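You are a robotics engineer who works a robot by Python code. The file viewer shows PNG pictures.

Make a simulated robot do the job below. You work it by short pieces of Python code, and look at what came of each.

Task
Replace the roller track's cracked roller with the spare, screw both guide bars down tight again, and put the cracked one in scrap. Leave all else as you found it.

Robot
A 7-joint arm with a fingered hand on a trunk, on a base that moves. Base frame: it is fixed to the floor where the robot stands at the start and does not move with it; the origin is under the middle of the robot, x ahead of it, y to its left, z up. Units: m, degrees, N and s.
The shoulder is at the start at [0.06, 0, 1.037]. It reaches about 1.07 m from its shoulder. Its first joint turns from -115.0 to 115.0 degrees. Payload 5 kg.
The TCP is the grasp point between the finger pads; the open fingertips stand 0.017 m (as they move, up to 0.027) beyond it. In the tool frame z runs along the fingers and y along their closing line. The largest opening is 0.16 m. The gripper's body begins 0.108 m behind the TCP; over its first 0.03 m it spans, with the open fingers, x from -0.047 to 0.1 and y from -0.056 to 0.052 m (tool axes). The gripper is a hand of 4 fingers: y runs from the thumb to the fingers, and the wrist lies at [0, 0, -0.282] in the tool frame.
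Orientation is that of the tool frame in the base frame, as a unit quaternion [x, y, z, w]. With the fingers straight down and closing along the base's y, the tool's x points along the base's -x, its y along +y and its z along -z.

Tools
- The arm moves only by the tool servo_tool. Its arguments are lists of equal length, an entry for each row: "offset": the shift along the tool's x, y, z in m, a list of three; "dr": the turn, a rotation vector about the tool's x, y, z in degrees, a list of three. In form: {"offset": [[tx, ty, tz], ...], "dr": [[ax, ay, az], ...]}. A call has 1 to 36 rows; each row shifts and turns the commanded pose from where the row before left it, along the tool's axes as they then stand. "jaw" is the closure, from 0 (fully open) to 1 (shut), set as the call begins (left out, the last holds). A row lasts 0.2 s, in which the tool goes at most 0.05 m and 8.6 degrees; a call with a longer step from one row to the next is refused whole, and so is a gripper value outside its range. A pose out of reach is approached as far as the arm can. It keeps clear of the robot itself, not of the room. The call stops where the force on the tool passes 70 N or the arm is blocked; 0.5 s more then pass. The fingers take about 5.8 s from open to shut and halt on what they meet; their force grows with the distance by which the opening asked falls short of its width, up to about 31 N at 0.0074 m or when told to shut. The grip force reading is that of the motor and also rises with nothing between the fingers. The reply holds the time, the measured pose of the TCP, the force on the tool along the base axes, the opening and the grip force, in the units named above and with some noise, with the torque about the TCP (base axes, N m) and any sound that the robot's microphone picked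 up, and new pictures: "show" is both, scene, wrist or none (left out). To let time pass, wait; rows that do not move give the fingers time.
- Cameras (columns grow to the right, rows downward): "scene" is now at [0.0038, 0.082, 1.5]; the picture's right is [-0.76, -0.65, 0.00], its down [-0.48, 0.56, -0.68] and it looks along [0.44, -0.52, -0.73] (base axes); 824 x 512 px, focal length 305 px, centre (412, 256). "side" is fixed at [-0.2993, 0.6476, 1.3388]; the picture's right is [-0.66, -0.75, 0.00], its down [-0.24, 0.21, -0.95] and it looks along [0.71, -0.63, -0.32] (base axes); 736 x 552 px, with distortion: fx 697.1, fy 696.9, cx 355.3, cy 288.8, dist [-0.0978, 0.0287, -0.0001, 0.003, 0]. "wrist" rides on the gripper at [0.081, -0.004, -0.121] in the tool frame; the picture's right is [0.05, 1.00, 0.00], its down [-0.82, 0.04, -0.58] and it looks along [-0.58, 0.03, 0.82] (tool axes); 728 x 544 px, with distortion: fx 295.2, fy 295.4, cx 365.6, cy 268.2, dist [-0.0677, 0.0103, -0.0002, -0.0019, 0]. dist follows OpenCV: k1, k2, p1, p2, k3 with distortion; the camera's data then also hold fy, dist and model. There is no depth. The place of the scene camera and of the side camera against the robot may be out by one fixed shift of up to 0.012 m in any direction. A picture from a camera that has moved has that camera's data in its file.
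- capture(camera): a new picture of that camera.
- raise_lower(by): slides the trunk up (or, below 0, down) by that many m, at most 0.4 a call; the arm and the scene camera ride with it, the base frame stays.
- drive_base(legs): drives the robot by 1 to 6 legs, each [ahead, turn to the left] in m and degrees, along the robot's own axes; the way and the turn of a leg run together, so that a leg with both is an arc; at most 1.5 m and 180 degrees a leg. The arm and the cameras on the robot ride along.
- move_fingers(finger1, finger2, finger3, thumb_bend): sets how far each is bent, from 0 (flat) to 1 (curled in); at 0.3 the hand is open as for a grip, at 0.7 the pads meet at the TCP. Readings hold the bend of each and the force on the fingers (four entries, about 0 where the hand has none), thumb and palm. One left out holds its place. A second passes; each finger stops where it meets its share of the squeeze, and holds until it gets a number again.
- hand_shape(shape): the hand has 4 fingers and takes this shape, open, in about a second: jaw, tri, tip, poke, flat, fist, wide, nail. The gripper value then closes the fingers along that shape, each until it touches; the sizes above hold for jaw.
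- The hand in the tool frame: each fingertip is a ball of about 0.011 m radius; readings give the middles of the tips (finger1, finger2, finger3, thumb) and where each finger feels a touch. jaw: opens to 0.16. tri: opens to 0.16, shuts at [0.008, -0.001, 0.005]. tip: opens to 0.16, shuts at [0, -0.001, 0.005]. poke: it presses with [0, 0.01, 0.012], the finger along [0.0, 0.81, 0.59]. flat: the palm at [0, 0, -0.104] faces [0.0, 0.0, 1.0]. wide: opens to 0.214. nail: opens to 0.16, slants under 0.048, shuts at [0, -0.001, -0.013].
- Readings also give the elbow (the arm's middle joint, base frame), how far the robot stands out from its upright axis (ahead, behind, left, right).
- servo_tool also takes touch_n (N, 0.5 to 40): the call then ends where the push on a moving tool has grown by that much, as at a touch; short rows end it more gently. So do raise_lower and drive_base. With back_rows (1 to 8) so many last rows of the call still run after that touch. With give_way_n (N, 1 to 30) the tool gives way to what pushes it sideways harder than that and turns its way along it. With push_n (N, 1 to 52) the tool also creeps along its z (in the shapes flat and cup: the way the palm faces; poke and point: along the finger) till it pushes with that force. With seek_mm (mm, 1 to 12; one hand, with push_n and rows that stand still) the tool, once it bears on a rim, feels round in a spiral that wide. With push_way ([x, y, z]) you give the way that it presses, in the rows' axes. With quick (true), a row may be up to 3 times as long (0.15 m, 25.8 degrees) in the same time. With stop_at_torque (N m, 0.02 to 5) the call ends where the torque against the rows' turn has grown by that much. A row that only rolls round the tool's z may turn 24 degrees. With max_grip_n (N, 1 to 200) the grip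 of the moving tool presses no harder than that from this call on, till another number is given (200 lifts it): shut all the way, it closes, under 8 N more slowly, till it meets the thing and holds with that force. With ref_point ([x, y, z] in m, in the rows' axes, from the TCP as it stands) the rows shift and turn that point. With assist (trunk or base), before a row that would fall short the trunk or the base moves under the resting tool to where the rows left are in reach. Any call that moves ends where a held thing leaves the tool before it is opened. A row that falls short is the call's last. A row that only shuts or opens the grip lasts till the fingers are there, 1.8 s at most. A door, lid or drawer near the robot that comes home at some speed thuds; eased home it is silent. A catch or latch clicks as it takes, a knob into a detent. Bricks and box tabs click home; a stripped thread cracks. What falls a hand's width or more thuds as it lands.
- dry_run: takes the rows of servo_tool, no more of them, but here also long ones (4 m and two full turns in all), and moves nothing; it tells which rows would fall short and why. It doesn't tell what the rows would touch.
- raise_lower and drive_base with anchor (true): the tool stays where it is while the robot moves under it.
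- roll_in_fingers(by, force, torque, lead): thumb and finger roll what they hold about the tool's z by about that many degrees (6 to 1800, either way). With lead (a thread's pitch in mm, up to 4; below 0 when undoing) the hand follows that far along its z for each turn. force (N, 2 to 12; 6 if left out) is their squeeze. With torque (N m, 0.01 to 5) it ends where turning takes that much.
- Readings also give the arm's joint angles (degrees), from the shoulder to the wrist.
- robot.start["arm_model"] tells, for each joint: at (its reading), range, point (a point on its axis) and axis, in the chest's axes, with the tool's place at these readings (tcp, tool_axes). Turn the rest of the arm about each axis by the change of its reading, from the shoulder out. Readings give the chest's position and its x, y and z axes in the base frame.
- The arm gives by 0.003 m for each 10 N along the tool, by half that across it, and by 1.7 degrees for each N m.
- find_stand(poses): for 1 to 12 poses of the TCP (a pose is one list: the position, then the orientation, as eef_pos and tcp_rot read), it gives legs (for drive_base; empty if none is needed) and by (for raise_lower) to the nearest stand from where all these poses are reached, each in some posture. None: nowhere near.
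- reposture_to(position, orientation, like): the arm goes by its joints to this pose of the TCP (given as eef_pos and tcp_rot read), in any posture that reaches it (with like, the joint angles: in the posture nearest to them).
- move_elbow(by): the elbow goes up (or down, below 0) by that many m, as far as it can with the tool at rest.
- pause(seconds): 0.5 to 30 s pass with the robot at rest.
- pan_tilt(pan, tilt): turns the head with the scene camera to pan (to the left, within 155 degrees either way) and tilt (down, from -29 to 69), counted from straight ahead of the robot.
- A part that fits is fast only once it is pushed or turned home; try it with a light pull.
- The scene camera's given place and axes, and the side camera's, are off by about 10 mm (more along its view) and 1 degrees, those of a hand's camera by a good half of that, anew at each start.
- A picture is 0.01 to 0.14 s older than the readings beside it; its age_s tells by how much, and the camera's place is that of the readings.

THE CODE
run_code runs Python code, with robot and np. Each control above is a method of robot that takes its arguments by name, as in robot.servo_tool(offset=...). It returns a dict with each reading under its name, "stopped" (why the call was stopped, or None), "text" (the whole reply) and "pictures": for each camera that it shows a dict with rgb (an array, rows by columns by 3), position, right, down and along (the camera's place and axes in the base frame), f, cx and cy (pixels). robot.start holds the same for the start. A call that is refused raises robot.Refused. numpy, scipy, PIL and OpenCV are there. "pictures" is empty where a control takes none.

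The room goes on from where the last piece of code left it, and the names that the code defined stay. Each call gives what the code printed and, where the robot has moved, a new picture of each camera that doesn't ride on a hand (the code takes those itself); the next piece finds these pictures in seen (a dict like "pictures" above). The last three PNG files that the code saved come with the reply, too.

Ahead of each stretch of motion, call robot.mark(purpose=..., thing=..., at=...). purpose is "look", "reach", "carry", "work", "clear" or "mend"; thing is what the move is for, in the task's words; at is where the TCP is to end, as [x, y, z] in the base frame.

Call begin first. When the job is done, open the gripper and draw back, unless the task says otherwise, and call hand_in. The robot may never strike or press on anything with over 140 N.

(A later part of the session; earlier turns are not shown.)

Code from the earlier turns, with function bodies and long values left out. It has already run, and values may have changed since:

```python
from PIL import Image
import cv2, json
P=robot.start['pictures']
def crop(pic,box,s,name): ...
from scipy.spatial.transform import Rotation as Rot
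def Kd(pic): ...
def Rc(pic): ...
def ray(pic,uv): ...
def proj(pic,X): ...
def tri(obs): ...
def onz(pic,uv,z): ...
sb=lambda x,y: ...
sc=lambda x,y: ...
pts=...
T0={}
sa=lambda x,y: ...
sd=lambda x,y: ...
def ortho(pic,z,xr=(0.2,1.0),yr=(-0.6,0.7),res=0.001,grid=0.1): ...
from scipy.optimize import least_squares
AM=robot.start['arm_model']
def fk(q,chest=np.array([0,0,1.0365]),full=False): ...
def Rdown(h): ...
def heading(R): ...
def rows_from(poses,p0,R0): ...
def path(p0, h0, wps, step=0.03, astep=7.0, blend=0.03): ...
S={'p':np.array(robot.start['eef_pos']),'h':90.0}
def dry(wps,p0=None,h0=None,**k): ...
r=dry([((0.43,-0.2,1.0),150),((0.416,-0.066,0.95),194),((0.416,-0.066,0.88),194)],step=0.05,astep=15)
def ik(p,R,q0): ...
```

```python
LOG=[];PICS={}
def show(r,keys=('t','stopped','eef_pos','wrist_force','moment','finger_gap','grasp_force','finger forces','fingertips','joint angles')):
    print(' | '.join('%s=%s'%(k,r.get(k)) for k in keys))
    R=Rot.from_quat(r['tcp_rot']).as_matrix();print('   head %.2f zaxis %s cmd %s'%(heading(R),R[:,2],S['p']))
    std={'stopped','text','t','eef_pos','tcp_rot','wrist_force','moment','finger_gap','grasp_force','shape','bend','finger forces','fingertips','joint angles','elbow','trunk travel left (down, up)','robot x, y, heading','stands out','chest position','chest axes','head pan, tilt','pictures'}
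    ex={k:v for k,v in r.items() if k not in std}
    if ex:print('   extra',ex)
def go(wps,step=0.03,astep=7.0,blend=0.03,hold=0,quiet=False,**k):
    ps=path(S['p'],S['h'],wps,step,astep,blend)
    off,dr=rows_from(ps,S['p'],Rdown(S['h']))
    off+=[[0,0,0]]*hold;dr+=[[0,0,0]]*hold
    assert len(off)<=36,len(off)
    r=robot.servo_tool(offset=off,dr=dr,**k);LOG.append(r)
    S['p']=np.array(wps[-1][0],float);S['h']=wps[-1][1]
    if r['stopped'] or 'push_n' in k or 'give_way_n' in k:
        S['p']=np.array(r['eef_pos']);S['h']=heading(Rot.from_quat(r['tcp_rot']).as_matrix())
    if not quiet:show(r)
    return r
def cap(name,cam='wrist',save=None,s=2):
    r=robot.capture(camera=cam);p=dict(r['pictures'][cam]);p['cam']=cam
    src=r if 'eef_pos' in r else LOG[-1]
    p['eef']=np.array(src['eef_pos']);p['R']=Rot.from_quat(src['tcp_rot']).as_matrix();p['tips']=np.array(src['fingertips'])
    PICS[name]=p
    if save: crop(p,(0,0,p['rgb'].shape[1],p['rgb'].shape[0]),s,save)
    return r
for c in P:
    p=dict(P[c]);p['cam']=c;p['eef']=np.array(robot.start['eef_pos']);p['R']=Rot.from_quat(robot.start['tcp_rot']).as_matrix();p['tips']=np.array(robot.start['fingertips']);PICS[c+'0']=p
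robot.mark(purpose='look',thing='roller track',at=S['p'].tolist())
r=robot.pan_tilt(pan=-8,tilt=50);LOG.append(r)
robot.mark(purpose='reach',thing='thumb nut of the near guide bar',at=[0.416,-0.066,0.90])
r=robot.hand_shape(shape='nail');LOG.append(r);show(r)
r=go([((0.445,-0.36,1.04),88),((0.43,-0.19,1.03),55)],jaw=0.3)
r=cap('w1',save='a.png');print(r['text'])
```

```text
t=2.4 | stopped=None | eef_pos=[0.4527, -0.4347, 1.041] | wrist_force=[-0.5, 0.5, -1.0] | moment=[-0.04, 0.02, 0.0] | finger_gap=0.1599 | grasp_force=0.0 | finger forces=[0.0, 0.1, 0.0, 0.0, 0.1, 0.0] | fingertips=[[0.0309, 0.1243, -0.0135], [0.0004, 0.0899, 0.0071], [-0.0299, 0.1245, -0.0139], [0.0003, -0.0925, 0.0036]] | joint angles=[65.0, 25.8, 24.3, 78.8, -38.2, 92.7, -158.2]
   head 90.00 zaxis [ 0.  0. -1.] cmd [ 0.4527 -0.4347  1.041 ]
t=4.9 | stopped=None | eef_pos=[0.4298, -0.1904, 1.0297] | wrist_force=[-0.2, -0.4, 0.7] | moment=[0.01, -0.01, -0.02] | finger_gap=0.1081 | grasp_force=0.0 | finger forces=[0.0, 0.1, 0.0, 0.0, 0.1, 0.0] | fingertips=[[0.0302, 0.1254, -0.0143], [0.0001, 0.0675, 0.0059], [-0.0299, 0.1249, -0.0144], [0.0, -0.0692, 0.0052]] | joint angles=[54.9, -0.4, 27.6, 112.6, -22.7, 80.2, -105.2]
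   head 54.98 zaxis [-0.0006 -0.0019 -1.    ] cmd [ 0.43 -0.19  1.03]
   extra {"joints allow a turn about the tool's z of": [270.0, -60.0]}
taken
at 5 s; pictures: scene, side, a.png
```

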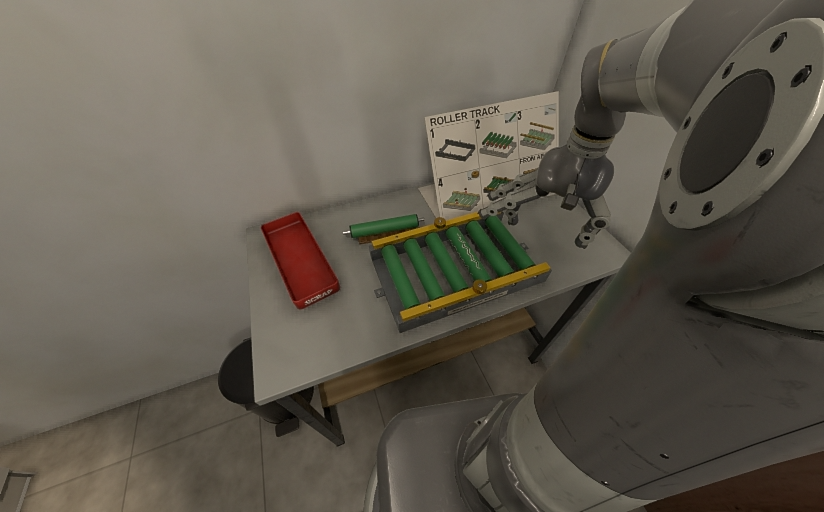

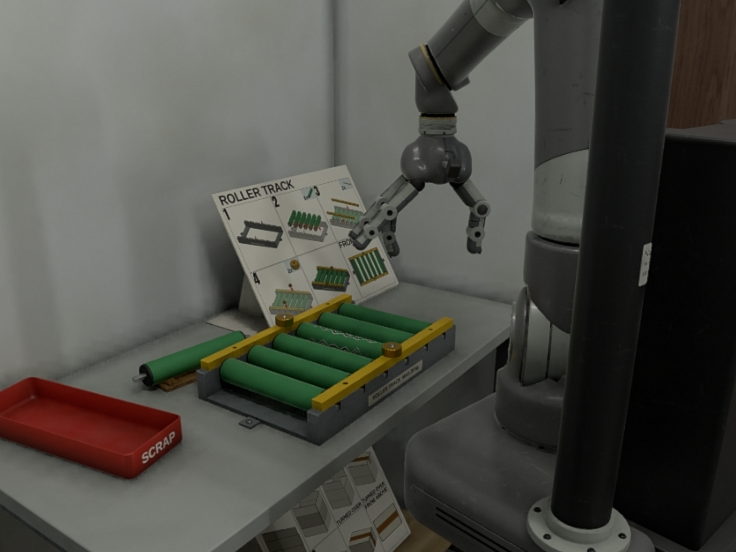

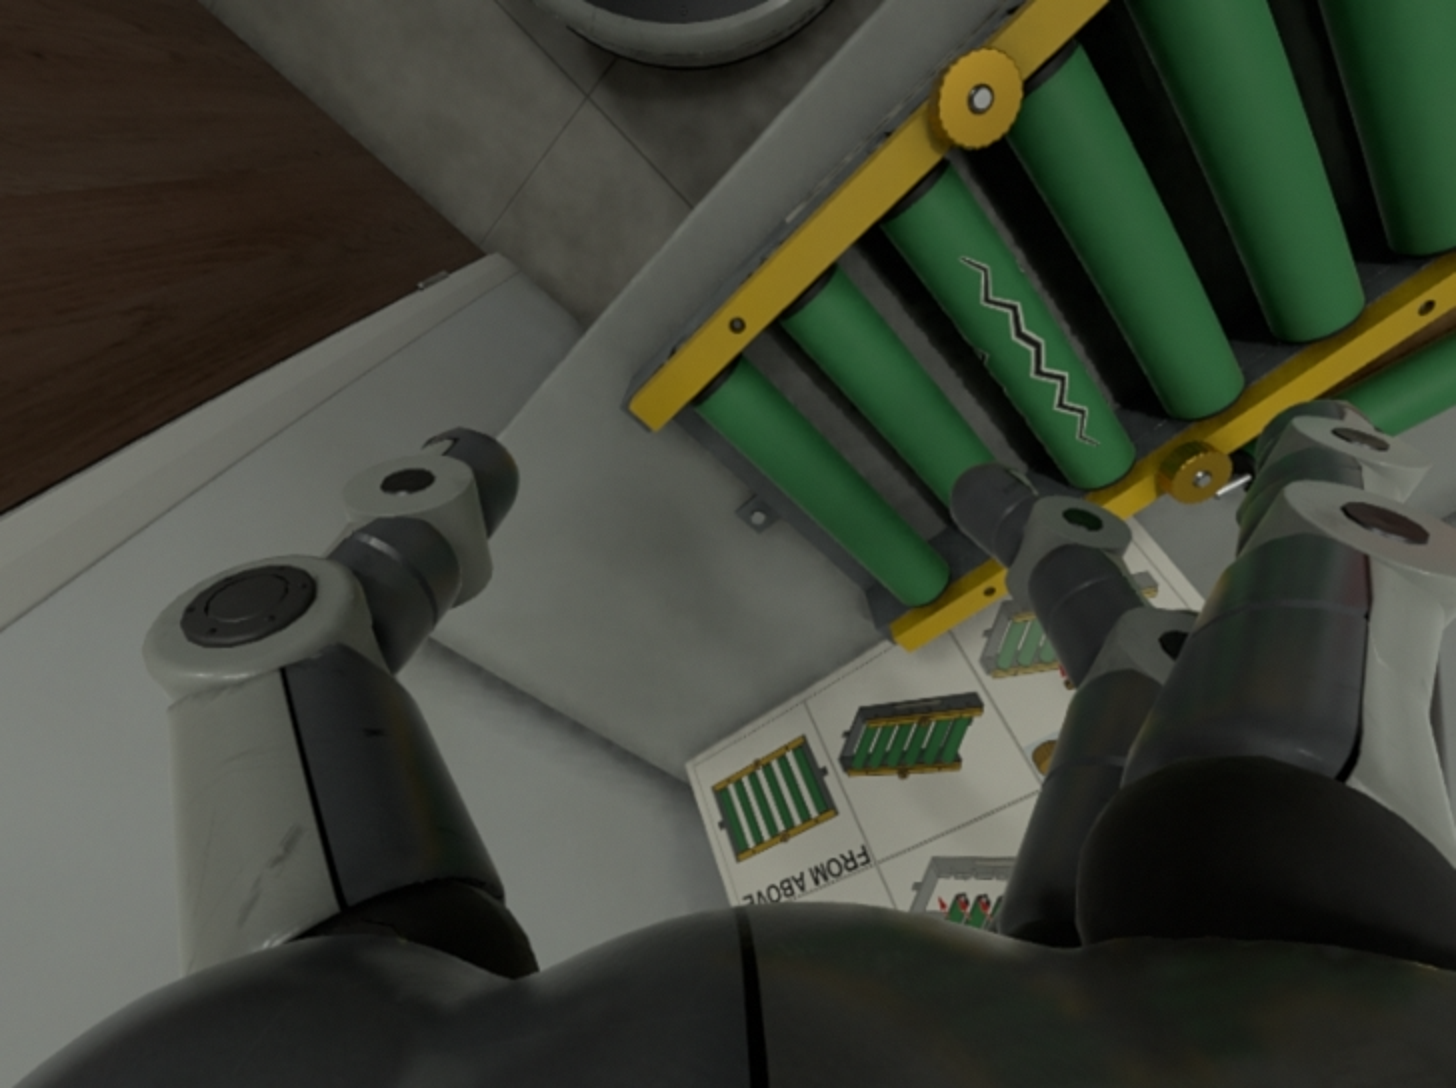

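```python
h2=lambda x,y:(x/2-0.5,y/2-0.5)
for c in('scene','side'):
    p=dict(seen[c]);p['cam']=c;p['eef']=PICS['w1']['eef'];p['R']=PICS['w1']['R'];p['tips']=PICS['w1']['tips'];PICS[c+'1']=p
for k,(a,b) in {'hNearR':((1244,312),(737,325)),'tabR':((1004,476),(758,518)),'cardBR':((700,675),(686,763)),'barNR_in':((1110,349),(655,432))}.items():
    print(k,tri([(PICS['wrist0'],h2(*a)),(PICS['w1'],h2(*b))]))
for z in (0.89,0.9,0.91):print(onz(PICS['w1'],h2(982,97),z),onz(PICS['w1'],h2(1202,479),z))
```

```text
hNearR (array([ 0.4277, -0.1848,  0.8776]), [0.00027883815315264893, 0.0002788381531525881])
tabR (array([ 0.5561, -0.2475,  0.8216]), [0.00011982521024851917, 0.00011982521024862171])
cardBR (array([ 0.7608, -0.4474,  0.8213]), [0.00016083795843730502, 0.00016083795843726376])
barNR_in (array([ 0.4508, -0.2478,  0.8791]), [0.0003748359525043765, 0.00037483595250444])
[ 0.4002 -0.0613  0.89  ] [ 0.62   -0.0127  0.89  ]
[ 0.3987 -0.0645  0.9   ] [ 0.6103 -0.0178  0.9   ]
[ 0.3973 -0.0678  0.91  ] [ 0.6005 -0.0229  0.91  ]
at 5 s; pictures: none, as the robot has not moved
```

```python
robot.mark(purpose='reach',thing='thumb nut of the near guide bar',at=[0.400,-0.062,0.89])
r=go([((0.405,-0.08,0.985),18),((0.400,-0.062,0.945),14)],jaw=0.66)
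r=cap('w2',save='a.png')
```

```text
t=7.2 | stopped=None | eef_pos=[0.4004, -0.0624, 0.9462] | wrist_force=[0.6, -0.2, 0.6] | moment=[-0.02, 0.0, 0.03] | finger_gap=0.0538 | grasp_force=0.1 | finger forces=[0.0, 0.1, 0.1, 0.0, 0.1, 0.0] | fingertips=[[0.0302, 0.1254, -0.0143], [0.0001, 0.0365, -0.0067], [-0.0299, 0.1249, -0.0144], [0.0007, -0.0394, -0.0093]] | joint angles=[52.7, -6.7, 40.3, 130.9, -12.1, 63.6, -46.8]
   head 13.97 zaxis [ 0.0003 -0.0028 -1.    ] cmd [ 0.4   -0.062  0.945]
   extra {"joints allow a turn about the tool's z of": [230.0, -130.0]}
at 7 s; pictures: scene, side, a.png
```

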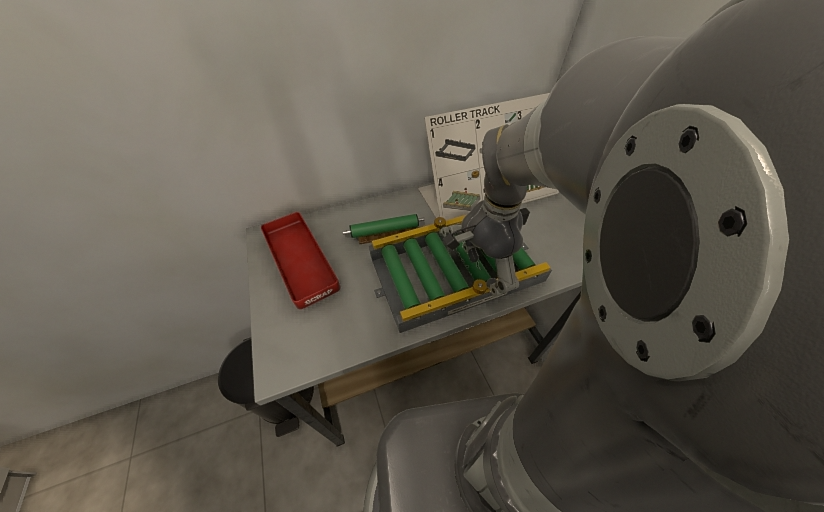

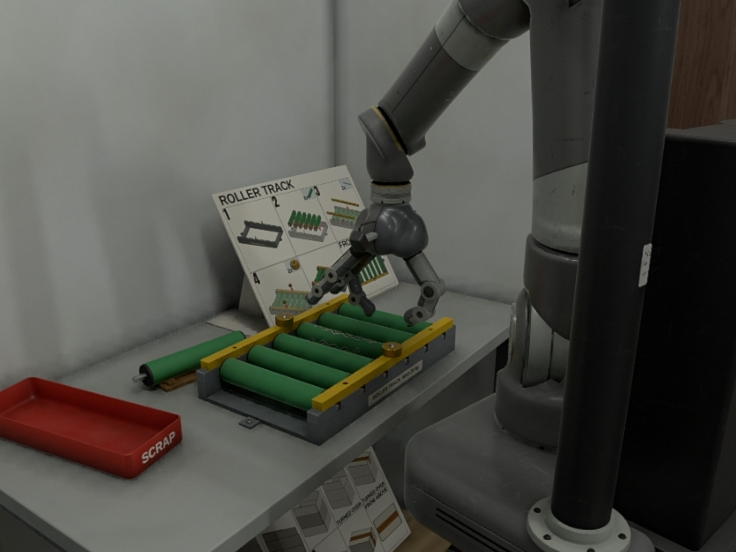

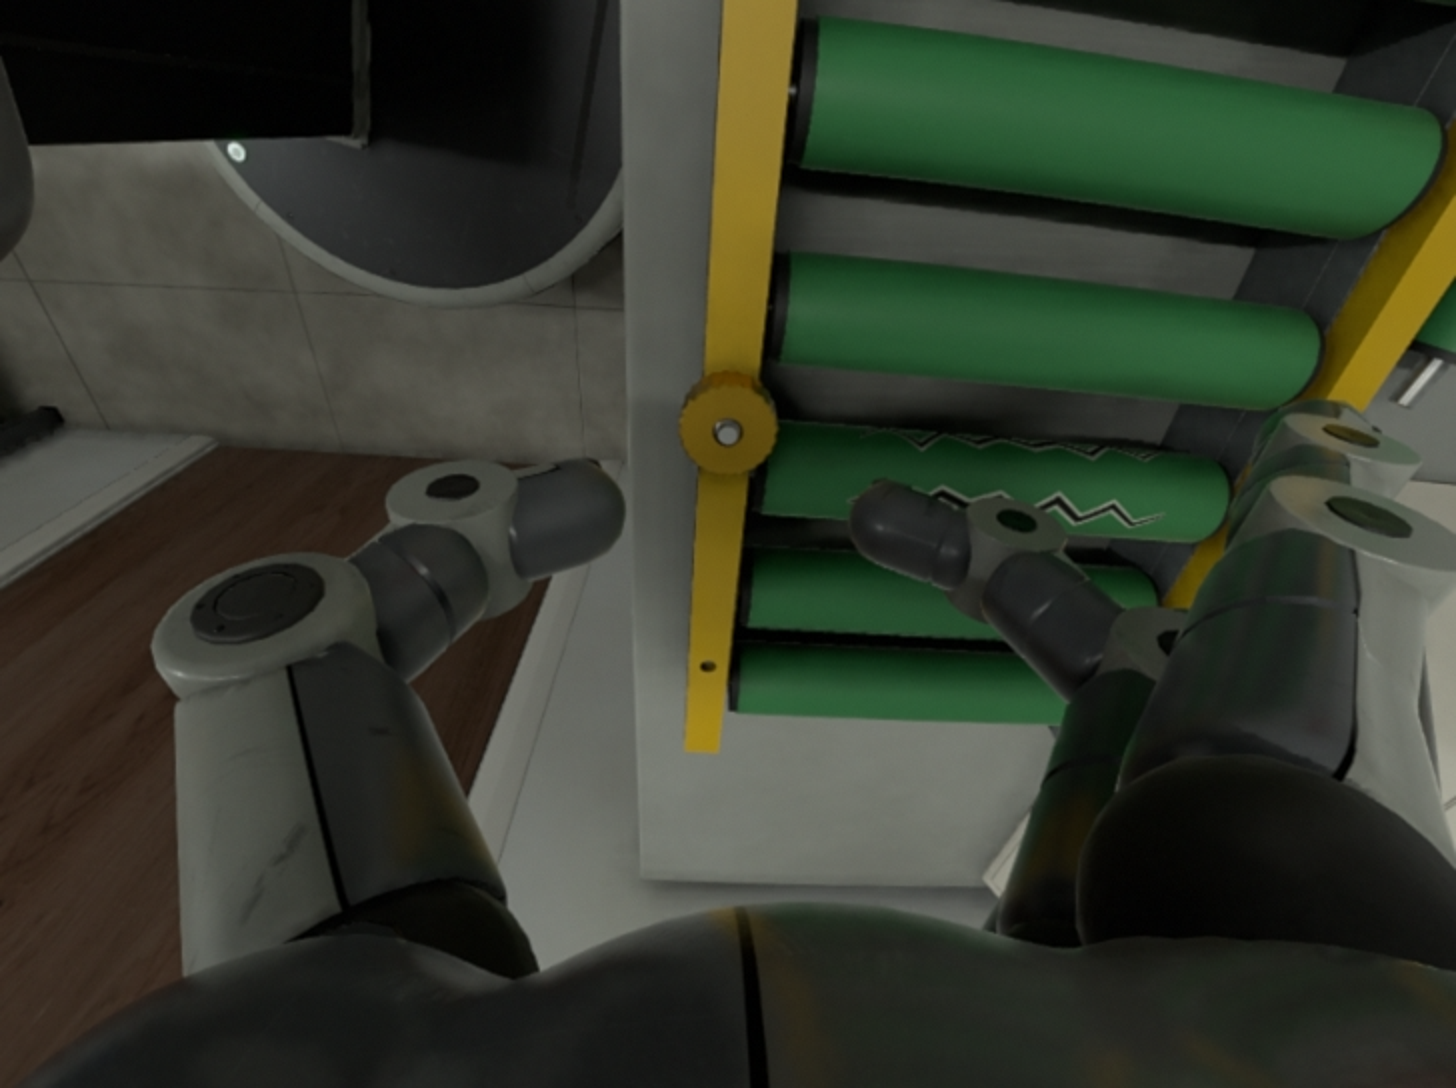

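```python
def tiles(items,name,half=20,s=8,cols=4,gain=1.5):
    ims=[]
    for it in items:
        pn,uv,lab=it[:3]
        rgb=PICS[pn]['rgb'];cx,cy=int(round(uv[0])),int(round(uv[1]))
        im=Image.fromarray(rgb).crop((cx-half,cy-half,cx+half+1,cy+half+1)).resize(((2*half+1)*s,)*2,Image.BICUBIC)
        a=np.ascontiguousarray(np.clip(np.array(im)*gain,0,255).astype('u1'))
        f=lambda q:(int(round((q[0]-cx+half+0.5)*s)),int(round((q[1]-cy+half+0.5)*s)))
        cv2.drawMarker(a,f(uv),(255,0,0),cv2.MARKER_CROSS,9,1)
        if len(it)>3:
            for q in it[3]: cv2.circle(a,f(q),1,(0,255,255),-1)
        cv2.putText(a,'%s %s %.1f,%.1f'%(pn,lab,uv[0],uv[1]),(2,12),0,0.42,(255,255,255),1);ims.append(a)
    while len(ims)%cols:ims.append(np.zeros_like(ims[0]))
    Image.fromarray(np.vstack([np.hstack(ims[i:i+cols]) for i in range(0,len(ims),cols)])).save(name)
OBS=[('wrist0',h2(1244,312),'hNearR'),('w1',h2(737,325),'hNearR'),('w2',h2(708,666),'hNearR'),
('wrist0',h2(1004,476),'tabR'),('w1',h2(758,518),'tabR'),
('wrist0',h2(700,675),'cardBR'),('w1',h2(686,763),'cardBR'),('w2',h2(983,878),'cardBR'),
('wrist0',h2(1110,349),'barNR_in'),('w1',h2(655,432),'barNR_in'),('w2',h2(719,752),'barNR_in'),
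('wrist0',h2(1114,309),'barNR_out'),('w1',h2(628,408),'barNR_out'),('w2',h2(685,751),'barNR_out'),
('w1',h2(982,97),'studN'),('w2',h2(728,434),'studN'),
('w1',h2(1202,479),'studF'),('w1',h2(990,592),'hFarR'),('w1',h2(1427,307),'hFarL')]
tiles(OBS,'a.png',half=14,s=10,cols=5)
def sphere_outline(pic,C,rad,n=48):
    o=np.array(pic['position']);d=C-o;L=np.linalg.norm(d);d/=L
    a=np.cross(d,[1,0,0.3]);a/=np.linalg.norm(a);b=np.cross(d,a)
    t=np.linspace(0,2*np.pi,n,endpoint=False);rr=rad*np.sqrt(1-(rad/L)**2)
    return proj(pic,C-d*rad*rad/L+rr*(np.outer(np.cos(t),a)+np.outer(np.sin(t),b)))
it=[]
for pn,i in [('wrist0',3),('wrist0',0),('wrist0',1),('wrist0',2),('w1',3),('w1',1),('w2',3),('w2',1)]:
    p=PICS[pn];C=p['eef']+p['R']@p['tips'][i];it.append((pn,proj(p,C)[0],str(i),sphere_outline(p,C,0.011)))
tiles(it,'b.png',half=40,s=4,cols=4,gain=2)
for pn in('wrist0','w1','w2'):
    p=PICS[pn];print(p['R'].T@(p['position']-p['eef']),(p['R'].T@Rc(p)).T.ravel())
```

```text
[ 0.0786 -0.0049 -0.1226] [ 0.0512  0.9987  0.0004 -0.8153  0.0421 -0.5775 -0.5768  0.0292  0.8164]
[ 0.0799 -0.003  -0.1233] [ 0.0529  0.9985 -0.0011 -0.8167  0.0426 -0.5755 -0.5746  0.0314  0.8178]
[ 0.081  -0.0011 -0.1217] [ 0.0503  0.9988 -0.0003 -0.814   0.0408 -0.5794 -0.5787  0.0295  0.815 ]
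at 7 s; pictures: a.png, b.png
```

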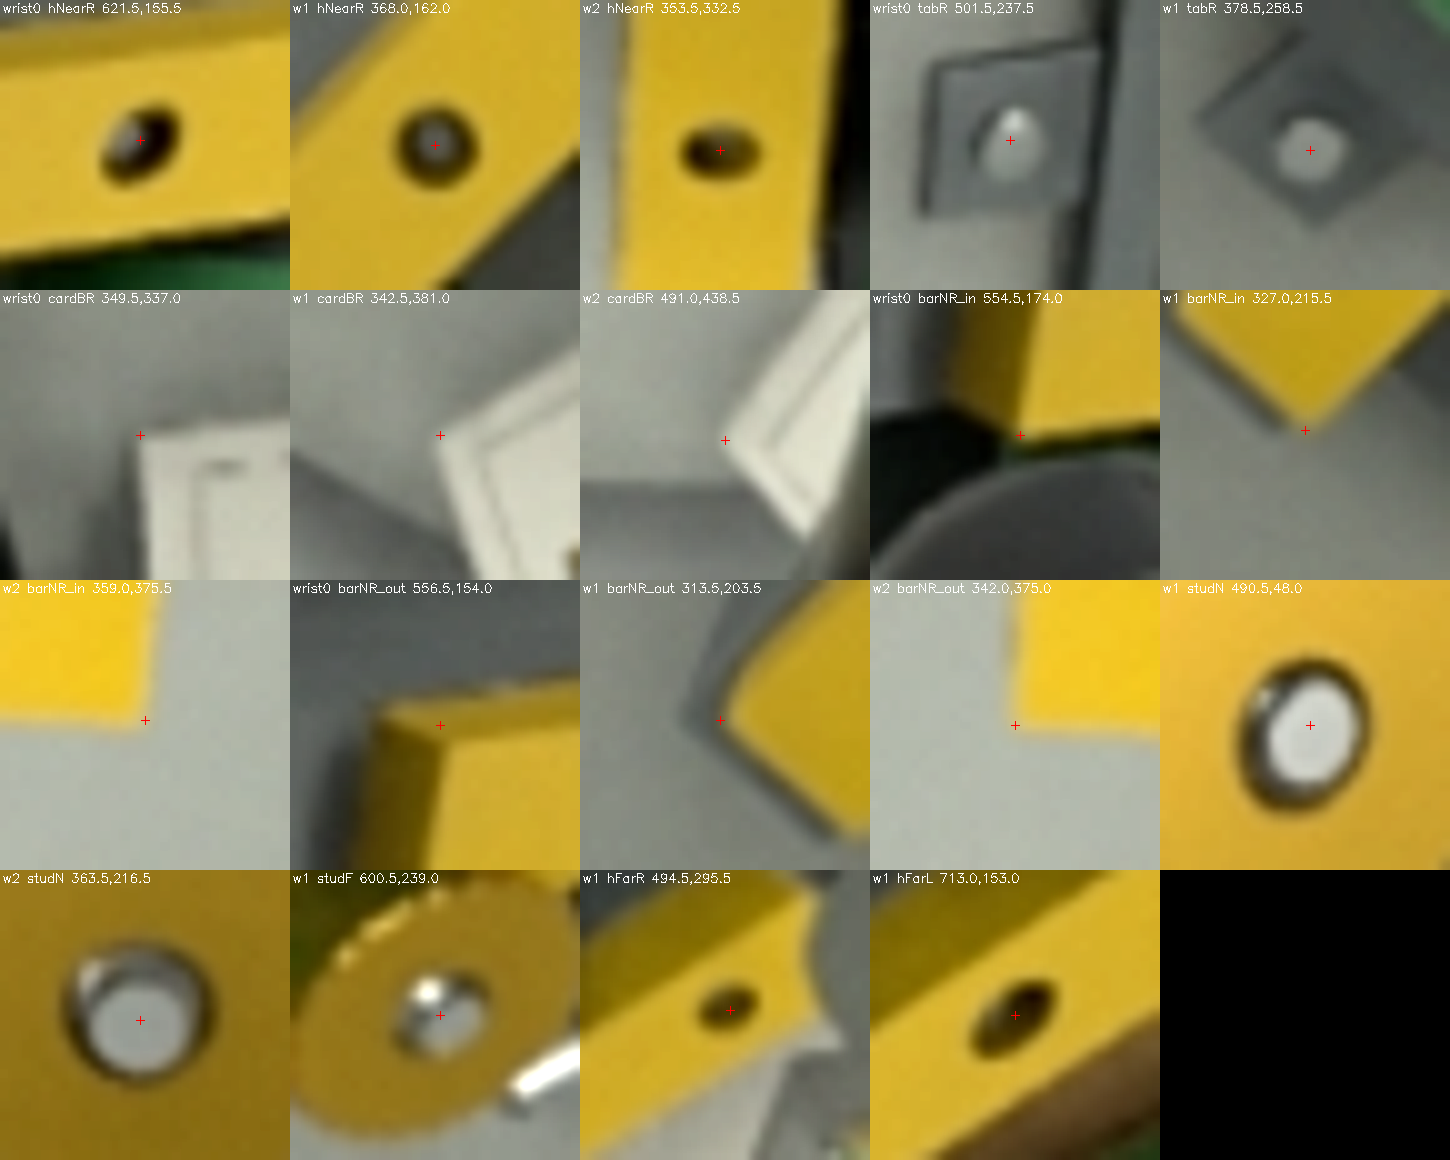

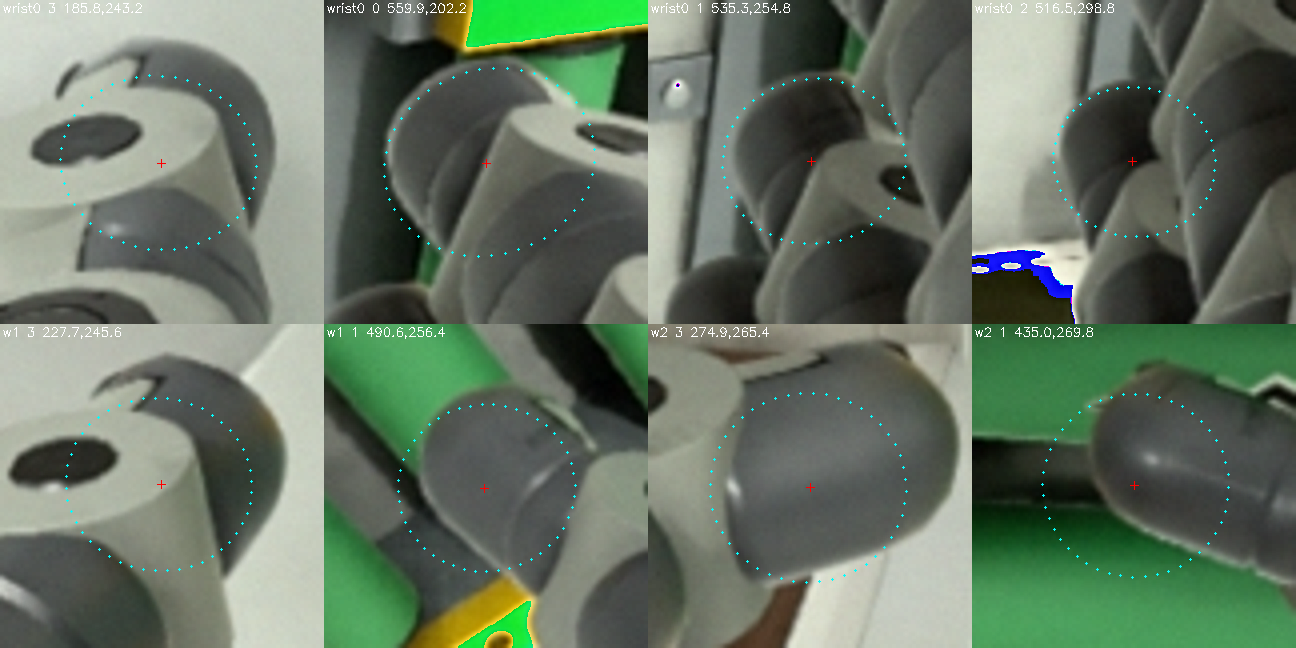

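```python
def zoom(pn,box,s,name,gain=1.5,pts=None,tick=10):
    rgb=PICS[pn]['rgb'];im=Image.fromarray(rgb).crop(box);im=im.resize((im.width*s,im.height*s),Image.BICUBIC)
    a=np.ascontiguousarray(np.clip(np.array(im).astype(float)*gain,0,255).astype('u1'))
    for x in range(-(-box[0]//tick)*tick,box[2],tick):
        X=int((x-box[0]+.5)*s);cv2.line(a,(X,0),(X,6),(255,255,255),1);cv2.putText(a,str(x),(X-12,18),0,0.36,(255,255,255),1)
    for y in range(-(-box[1]//tick)*tick,box[3],tick):
        Y=int((y-box[1]+.5)*s);cv2.line(a,(0,Y),(6,Y),(255,255,255),1);cv2.putText(a,str(y),(8,Y+4),0,0.36,(255,255,255),1)
    if pts is not None:
        for q in pts:
            if np.all(np.abs(q)<5000): cv2.circle(a,(int(round((q[0]-box[0]+.5)*s)),int(round((q[1]-box[1]+.5)*s))),1,(255,0,255),-1)
    if name: Image.fromarray(a).save(name)
    return a
zoom('w1',(440,10,640,260),5,'a.png')
zoom('w2',(330,175,600,285),5,'b.png')
zoom('wrist0',(500,110,728,320),5,'c.png')
```

```text
at 7 s; pictures: a.png, b.png, c.png
```

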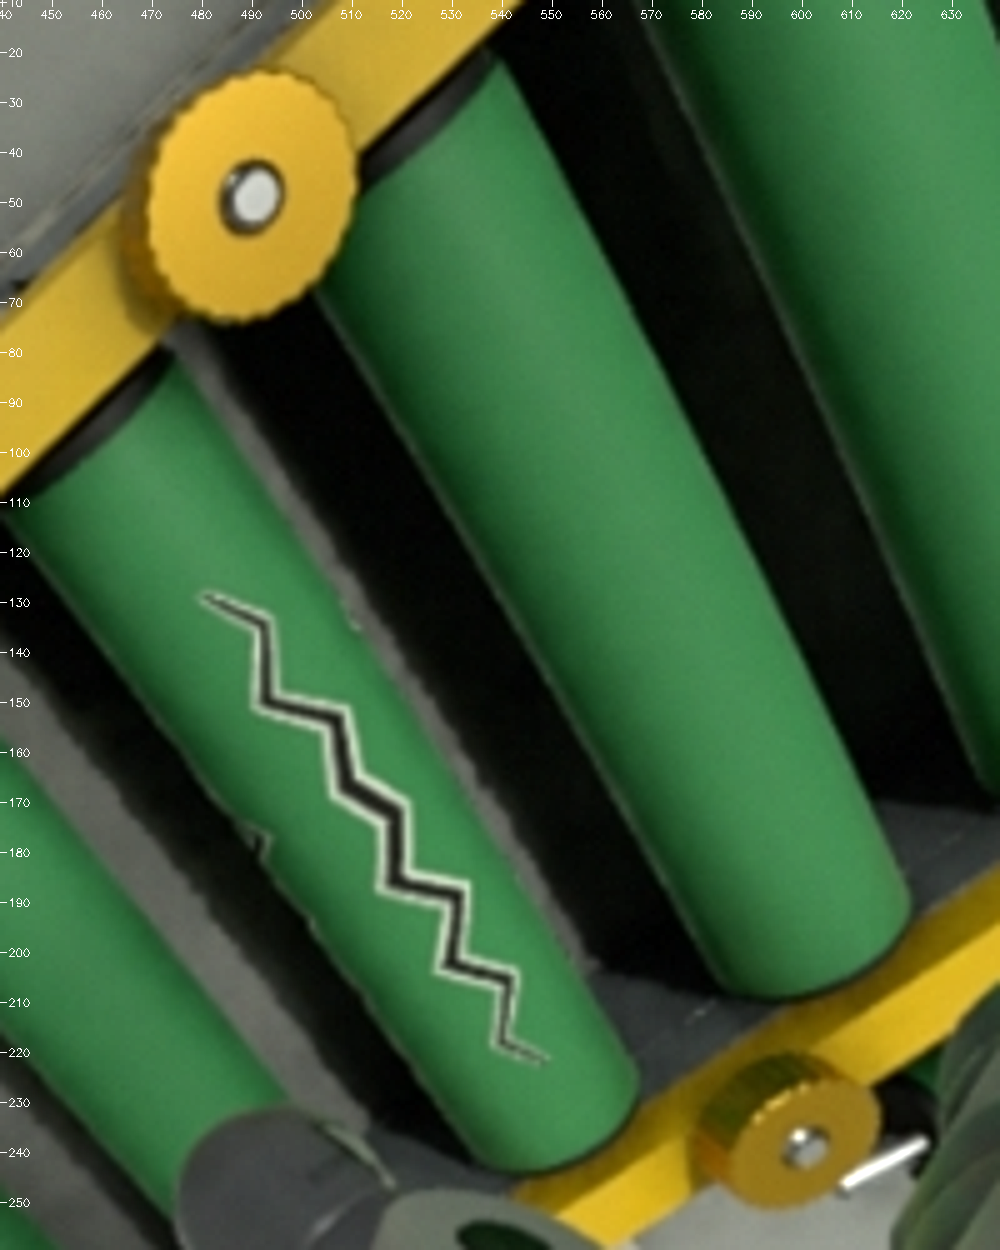

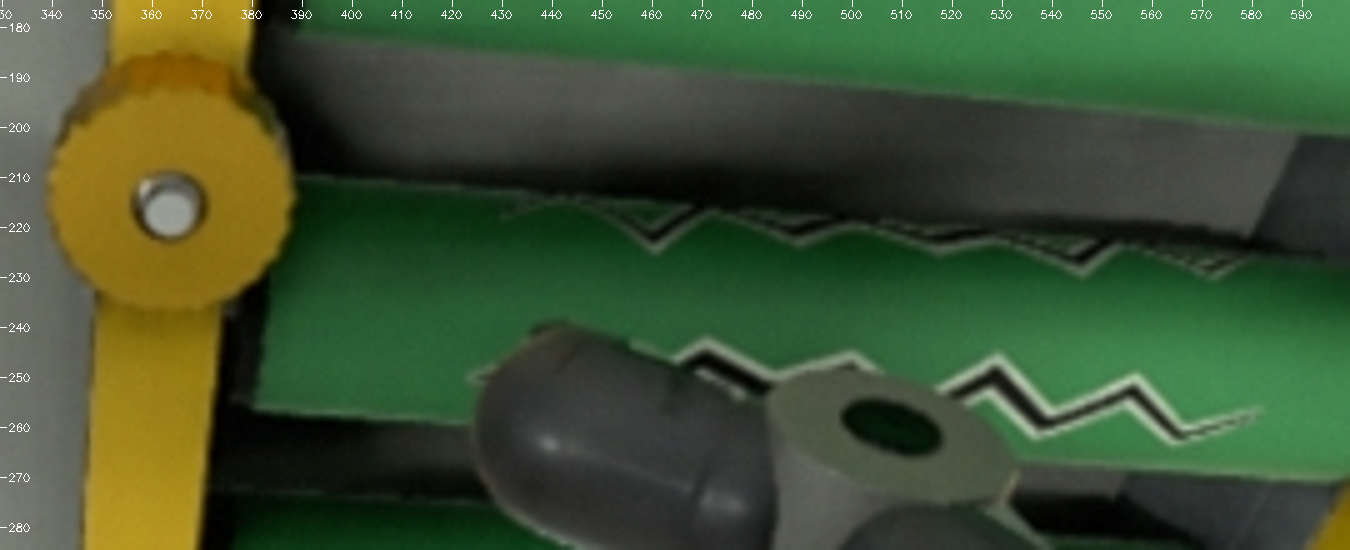

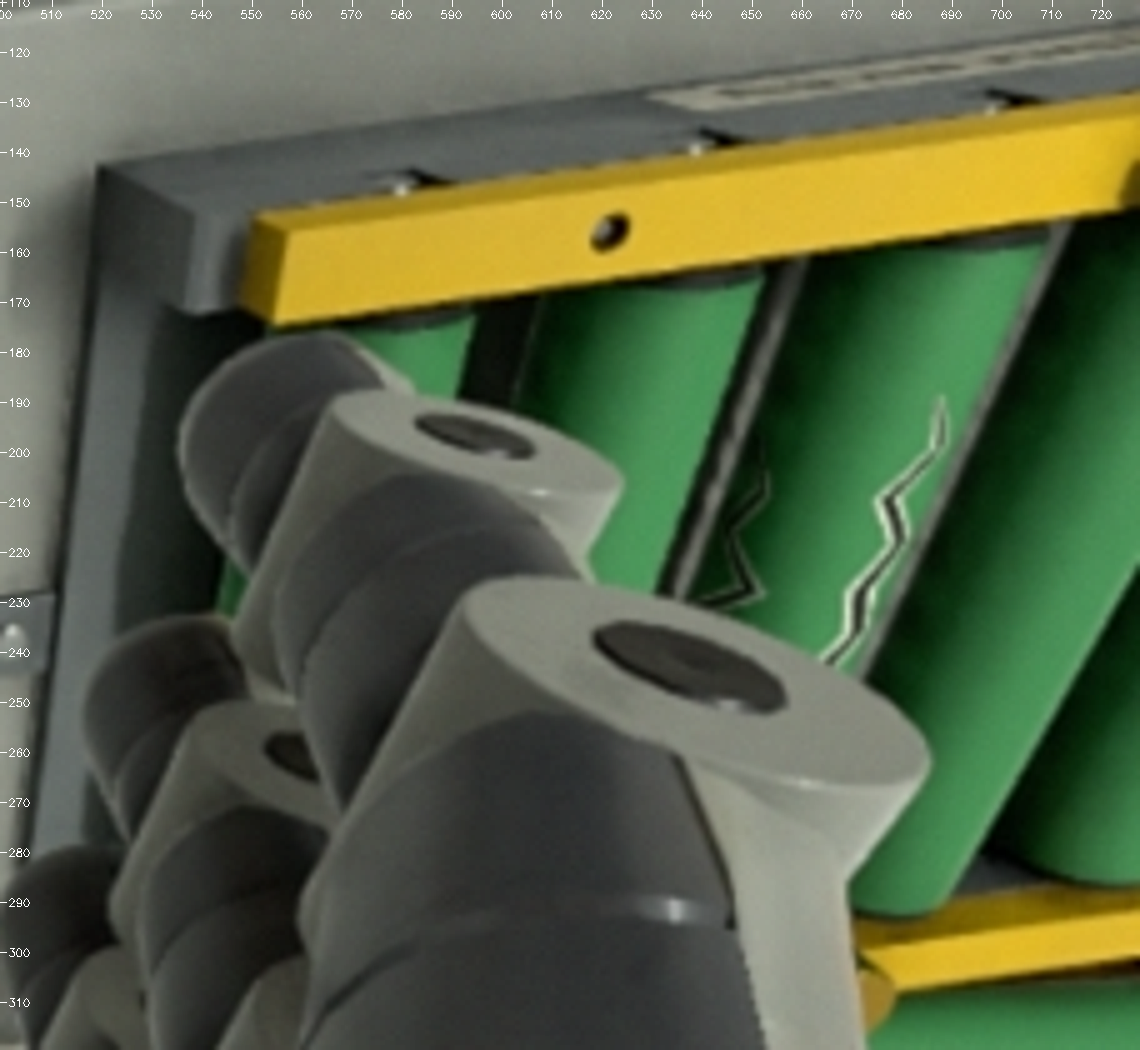

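```python
zz=lambda box,s:(lambda x,y:(box[0]+x/s-0.5+0.5/s,box[1]+y/s-0.5+0.5/s))
z1=zz((440,10),5);z2=zz((330,175),5);z0=zz((500,110),5)
OBS=[('wrist0',(621.5,156.0),'hNearR'),('w1',(368.2,162.3),'hNearR'),('w2',(353.5,332.7),'hNearR'),
('wrist0',(501.4,237.9),'tabR'),('w1',(378.6,258.5),'tabR'),
('wrist0',(349.3,337.3),'cardBR'),('w1',(342.0,381.3),'cardBR'),('w2',(490.7,438.5),'cardBR'),
('wrist0',(554.3,174.4),'barNR_in'),('w1',(327.6,215.6),'barNR_in'),('w2',(358.8,376.2),'barNR_in'),
('wrist0',(557.1,155.7),'barNR_out'),('w1',(313.8,203.4),'barNR_out'),('w2',(342.0,375.3),'barNR_out'),
('w1',(490.8,48.5),'studN'),('w2',(363.5,217.3),'studN'),('w1',(489.8,49.0),'nutN'),('w2',(363.3,215.7),'nutN')]
for k,v in {0:(204,597),1:(262,623),2:(267,702),3:(337,717),4:(347,783),7:(458,893),8:(451,963),9:(508,980),10:(504,1043),11:(545,1058)}.items():OBS.append(('w1',z1(*v),'c%d'%k))
for k,v in {3:(707,355),7:(995,372),8:(1043,425),9:(1133,387),10:(1181,437),11:(1256,413)}.items():OBS.append(('w2',z2(*v),'c%d'%k))
for k,v in {0:(941,400),1:(937,447),2:(888,498),3:(898,540),4:(859,595)}.items():OBS.append(('wrist0',z0(*v),'c%d'%k))
m0=np.array([0.081,-0.004,-0.121])
M0=Rot.from_matrix(PICS['wrist0']['R'].T@Rc(PICS['wrist0'])).as_matrix()
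CAL={'dm':np.zeros(3),'dr':np.zeros(3),'shift':np.zeros(3)}
def Rtool(p): return Rot.from_matrix(Rc(p)).as_matrix()@M0.T
def shifts():
    return np.array([p['position']-Rtool(p)@m0-p['eef'] for p in PICS.values() if p['cam']=='wrist'])
print(shifts());CAL['shift']=shifts().mean(0)
for pn in ('wrist0','w1','w2'):print(pn,heading(Rtool(PICS[pn])),Rtool(PICS[pn])[:,2])
def ptool(p): return p['position']-Rtool(p)@m0-CAL['shift']
def cal(pn,dm=None,dr=None,e=np.zeros(6)):
    p=PICS[pn];dm=CAL['dm'] if dm is None else dm;dr=CAL['dr'] if dr is None else dr
    Rt=Rtool(p);q=dict(p);q['position']=ptool(p)+Rt@(m0+dm)+e[:3]
    C=Rot.from_rotvec(e[3:]).as_matrix()@Rt@Rot.from_rotvec(dr).as_matrix()@M0;q['right'],q['down'],q['along']=C.T;return q
def ba(OBS,extra=None,sp=0.0002,sr=0.0005,verbose=True):
    names=sorted({o[2] for o in OBS});pns=sorted({o[0] for o in OBS})
    X0=[tri([(cal(o[0]),o[1]) for o in OBS if o[2]==n])[0] for n in names]
    x0=np.r_[CAL['dm'],CAL['dr'],np.zeros(6*len(pns)),np.ravel(X0)]
    by={pn:([names.index(o[2]) for o in OBS if o[0]==pn],np.array([o[1] for o in OBS if o[0]==pn])) for pn in pns}
    def f(x):
        E=x[6:6+6*len(pns)].reshape(-1,6);X=x[6+6*len(pns):].reshape(-1,3);res=[]
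        for i,pn in enumerate(pns):
            res.append(((proj(cal(pn,x[:3],x[3:6],E[i]),X[by[pn][0]])-by[pn][1])/0.35).ravel())
        res+=[x[:3]/0.004,x[3:6]/0.008,(E[:,:3]/sp).ravel(),(E[:,3:]/sr).ravel()]
        if extra:res.append(extra(x,dict(zip(names,X))))
        return np.concatenate(res)
    s=least_squares(f,x0,x_scale=0.001,loss='soft_l1',f_scale=2);C=np.sqrt(np.diag(np.linalg.inv(s.jac.T@s.jac)))
    n=2*len(OBS);print('rms px',np.sqrt(np.mean(s.fun[:n]**2))*0.35,'max',np.abs(s.fun[:n]).max()*0.35)
    print('dm',s.x[:3],C[:3],'dr',np.degrees(s.x[3:6]),np.degrees(C[3:6]))
    X=s.x[6+6*len(pns):].reshape(-1,3);SX=C[6+6*len(pns):].reshape(-1,3)
    if verbose:
        for a,b,c in zip(names,X,SX):print(a,b,c)
    CAL['dm']=s.x[:3];CAL['dr']=s.x[3:6]
    return dict(zip(names,X))
X=ba(OBS)
```

```text
[[ 0.0024 -0.0009  0.0016]
 [ 0.0014  0.0006  0.0021]
 [ 0.0029  0.0005  0.0009]]
wrist0 90.0 [-0.  0. -1.]
w1 55.07601710669392 [-0.0019  0.0008 -1.    ]
w2 13.917707886755094 [ 0.0018 -0.0049 -1.    ]
rms px 0.17004955008425535 max 0.5637340897474417
dm [-0.0067 -0.0038 -0.0002] [0.0013 0.0015 0.004 ] dr [-0.0011  0.3089 -0.7786] [0.1296 0.2006 0.2086]
barNR_in [ 0.4512 -0.2519  0.8796] [0.0009 0.0013 0.0041]
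barNR_out [ 0.4337 -0.2561  0.8792] [0.0009 0.0013 0.0041]
c0 [ 0.4534 -0.0909  0.8759] [0.001  0.0011 0.0042]
c1 [ 0.4635 -0.0829  0.8746] [0.001  0.0011 0.0042]
c10 [ 0.5682 -0.0646  0.8759] [0.0009 0.0007 0.0042]
c11 [ 0.5776 -0.0571  0.8752] [0.001  0.0007 0.0043]
c2 [ 0.4765 -0.0867  0.875 ] [0.001  0.001  0.0042]
c3 [ 0.4865 -0.0759  0.8742] [0.0009 0.0009 0.0042]
c4 [ 0.4993 -0.078   0.8749] [0.001  0.001  0.0042]
c7 [ 0.532  -0.0645  0.8742] [0.0009 0.0008 0.0042]
c8 [ 0.5448 -0.07    0.8755] [0.0009 0.0007 0.0042]
c9 [ 0.5558 -0.0599  0.874 ] [0.0009 0.0007 0.0042]
cardBR [ 0.7589 -0.4459  0.8228] [0.0014 0.0012 0.0045]
hNearR [ 0.4273 -0.19    0.8789] [0.0009 0.0013 0.0041]
nutN [ 0.3988 -0.0692  0.8927] [0.0012 0.0012 0.0042]
studN [ 0.3988 -0.0692  0.895 ] [0.0012 0.0012 0.0042]
tabR [ 0.5553 -0.2502  0.8223] [0.0008 0.0011 0.0043]
at 7 s; pictures: none, as the robot has not moved
```

```python
def tiles(items,name,half=20,s=8,cols=4,gain=1.5):
    ims=[]
    for it in items:
        pn,uv,lab=it[:3]
        rgb=PICS[pn]['rgb'];cx,cy=int(round(uv[0])),int(round(uv[1]))
        im=Image.fromarray(rgb).crop((cx-half,cy-half,cx+half+1,cy+half+1)).resize(((2*half+1)*s,)*2,Image.BICUBIC)
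        a=np.ascontiguousarray(np.clip(np.array(im)*float(gain),0,255).astype('u1'))
        f=lambda q:(int(round((q[0]-cx+half+0.5)*s)),int(round((q[1]-cy+half+0.5)*s)))
        cv2.drawMarker(a,f(uv),(255,0,0),cv2.MARKER_CROSS,9,1)
        if len(it)>3:
            for q in it[3]: cv2.circle(a,f(q),1,(0,255,255),-1)
        cv2.putText(a,'%s %s %.1f,%.1f'%(pn,lab,uv[0],uv[1]),(2,12),0,0.42,(255,255,255),1);ims.append(a)
    while len(ims)%cols:ims.append(np.zeros_like(ims[0]))
    Image.fromarray(np.vstack([np.hstack(ims[i:i+cols]) for i in range(0,len(ims),cols)])).save(name)
it=[]
for pn,i in [('wrist0',3),('wrist0',0),('wrist0',1),('wrist0',2),('w1',3),('w1',1),('w2',3),('w2',1)]:
    p=cal(pn);C=ptool(PICS[pn])+Rtool(PICS[pn])@p['tips'][i];it.append((pn,proj(p,C)[0],str(i),sphere_outline(p,C,0.011)))
tiles(it,'b.png',half=40,s=4,cols=4,gain=2)
d=X['nutN']-X['hNearR'];print(np.degrees(np.arctan2(d[1],d[0])),np.hypot(*d[:2]))
for nm,uv,z in [('nutF',(600.3,238.8),0.8927),('hFarR',(494.3,295.4),0.879),('hFarL',(712.8,153.3),0.879)]:
    X[nm]=onz(cal('w1'),uv,z);print(nm,X[nm])
d=X['nutF']-X['nutN'];print(np.degrees(np.arctan2(d[1],d[0])),np.hypot(*d[:2]))
d=X['hFarL']-X['hFarR'];print(np.degrees(np.arctan2(d[1],d[0])),np.hypot(*d[:2]))
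TH=13.4;V=np.array([np.cos(np.radians(TH)),np.sin(np.radians(TH)),0]);U=np.array([-V[1],V[0],0]);Z=np.array([0,0,1.])
def circ(C,r,a=np.array([1.,0,0]),b=np.array([0,1.,0]),n=40):
    t=np.linspace(0,2*np.pi,n,endpoint=False);return C+r*(np.outer(np.cos(t),a)+np.outer(np.sin(t),b))
def line(A,B,n=40): return np.linspace(A,B,n)
N=X['nutN']
M=np.vstack([circ(N,0.016),circ(N-0.014*Z,0.016),circ(N,0.0045)]+[line(N-0.014*Z+s*0.009*V-0.19*U-h*Z,N-0.014*Z+s*0.009*V+0.19*U-h*Z,120) for s in(-1,1) for h in (0,0.012)])
a=zoom('w2',(313,165,413,265),5,None,pts=proj(cal('w2'),M));b=zoom('w1',(440,0,540,100),5,None,pts=proj(cal('w1'),M));c=zoom('wrist0',(510,110,610,210),5,None,pts=proj(cal('wrist0'),M))
Image.fromarray(np.hstack([a,b,c])).save('a.png')
```

```text
103.27515018619283 0.12410531649506774
nutF [ 0.6132 -0.018   0.8927]
hFarR [ 0.6423 -0.1386  0.879 ]
hFarL [0.5844 0.1023 0.879 ]
13.426049039158663 0.220421418081839
103.52218454955185 0.24780876336631266
at 7 s; pictures: b.png, a.png
```

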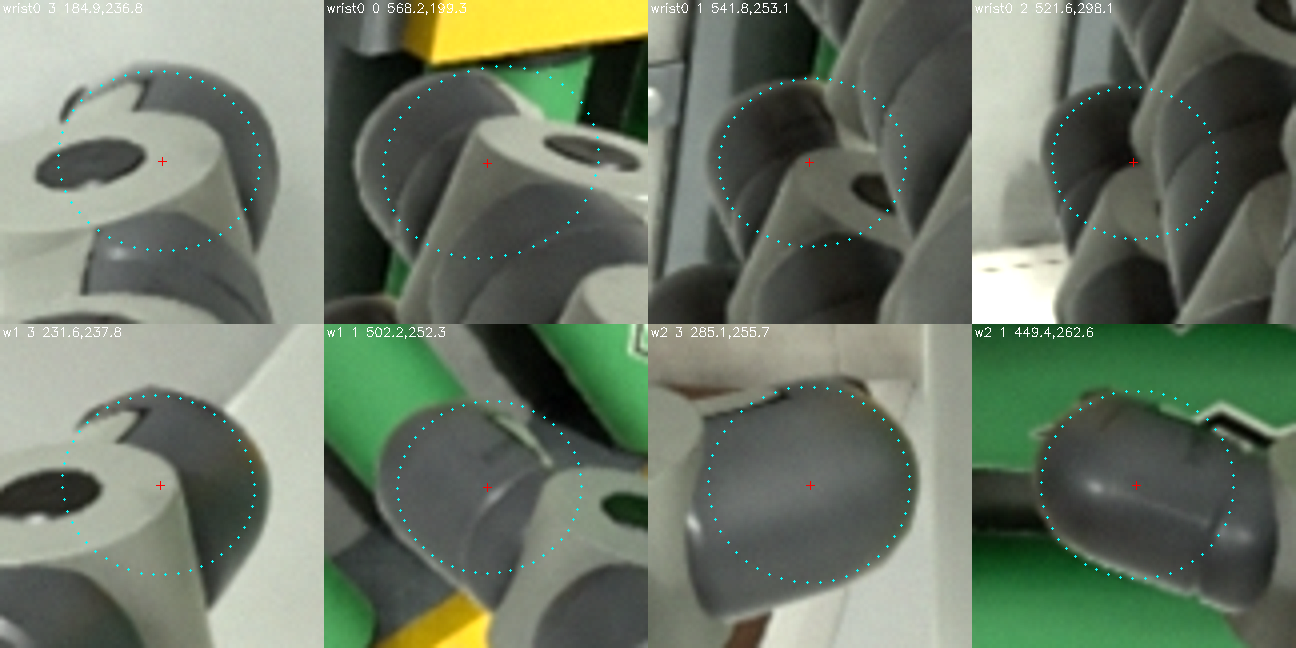

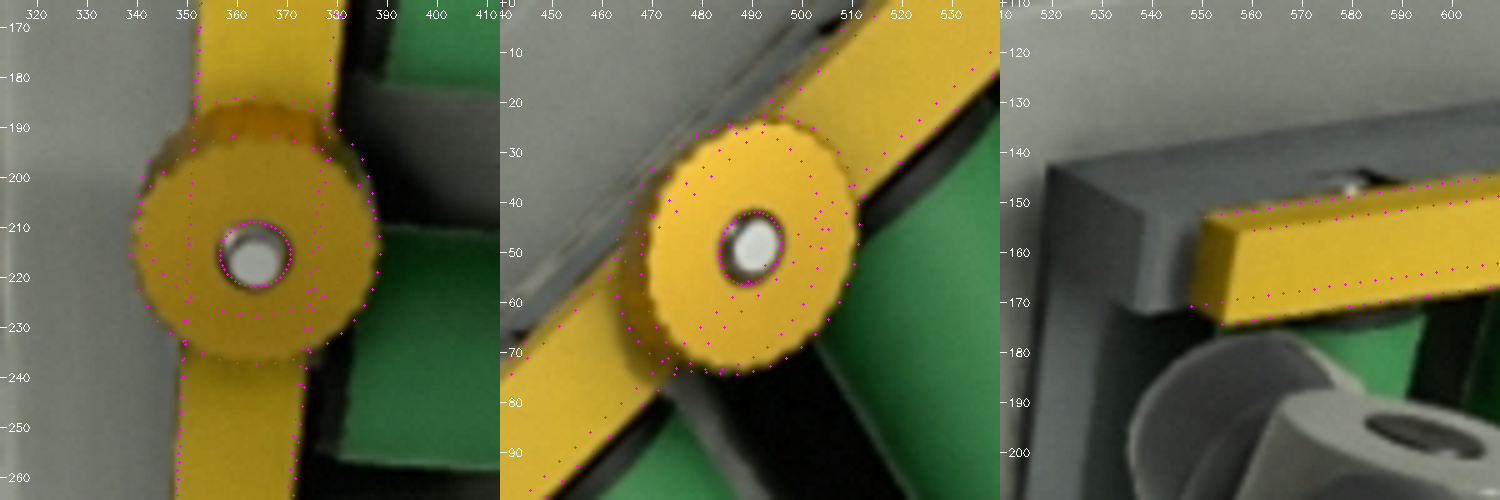

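```python
tgt=np.r_[X['nutN'][:2],0.8785]+0.0012*V+0.0006*U
robot.mark(purpose='reach',thing='thumb nut of the near guide bar',at=tgt.tolist())
r=go([(tgt+0.035*Z,TH),(tgt,TH)],step=0.012,blend=0.01,jaw=0.73,hold=1)
r=cap('w3',save='a.png')
print(onz(cal('w3'),(364,270),0.8927),proj(cal('w3'),[X['nutN'],X['studN'],X['hNearR']]))
tiles([('w3',proj(cal('w3'),X[k])[0],k) for k in ('nutN','studN','hNearR','barNR_in','barNR_out','c0','c1','c2')],'b.png',half=16,s=10)
```

```text
t=9.1 | stopped=None | eef_pos=[0.4009, -0.0671, 0.8788] | wrist_force=[0.1, -0.3, -0.1] | moment=[-0.01, 0.02, -0.03] | finger_gap=0.0408 | grasp_force=0.1 | finger forces=[0.0, 0.0, 0.0, 0.0, 0.1, 0.0] | fingertips=[[0.0302, 0.1254, -0.0143], [0.0002, 0.0316, -0.0118], [-0.0299, 0.1249, -0.0144], [0.0, -0.0336, -0.0137]] | joint angles=[51.5, 2.2, 40.8, 135.5, -15.4, 49.9, -35.7]
   head 13.49 zaxis [ 0.0003 -0.0028 -1.    ] cmd [ 0.3998 -0.0683  0.8785]
   extra {"joints allow a turn about the tool's z of": [200.0, -170.0]}
[ 0.3974 -0.0705  0.8927] [[367.8193 268.3578]
 [367.7833 271.2977]
 [355.1472 395.1439]]
at 9 s; pictures: scene, side, a.png, b.png
```

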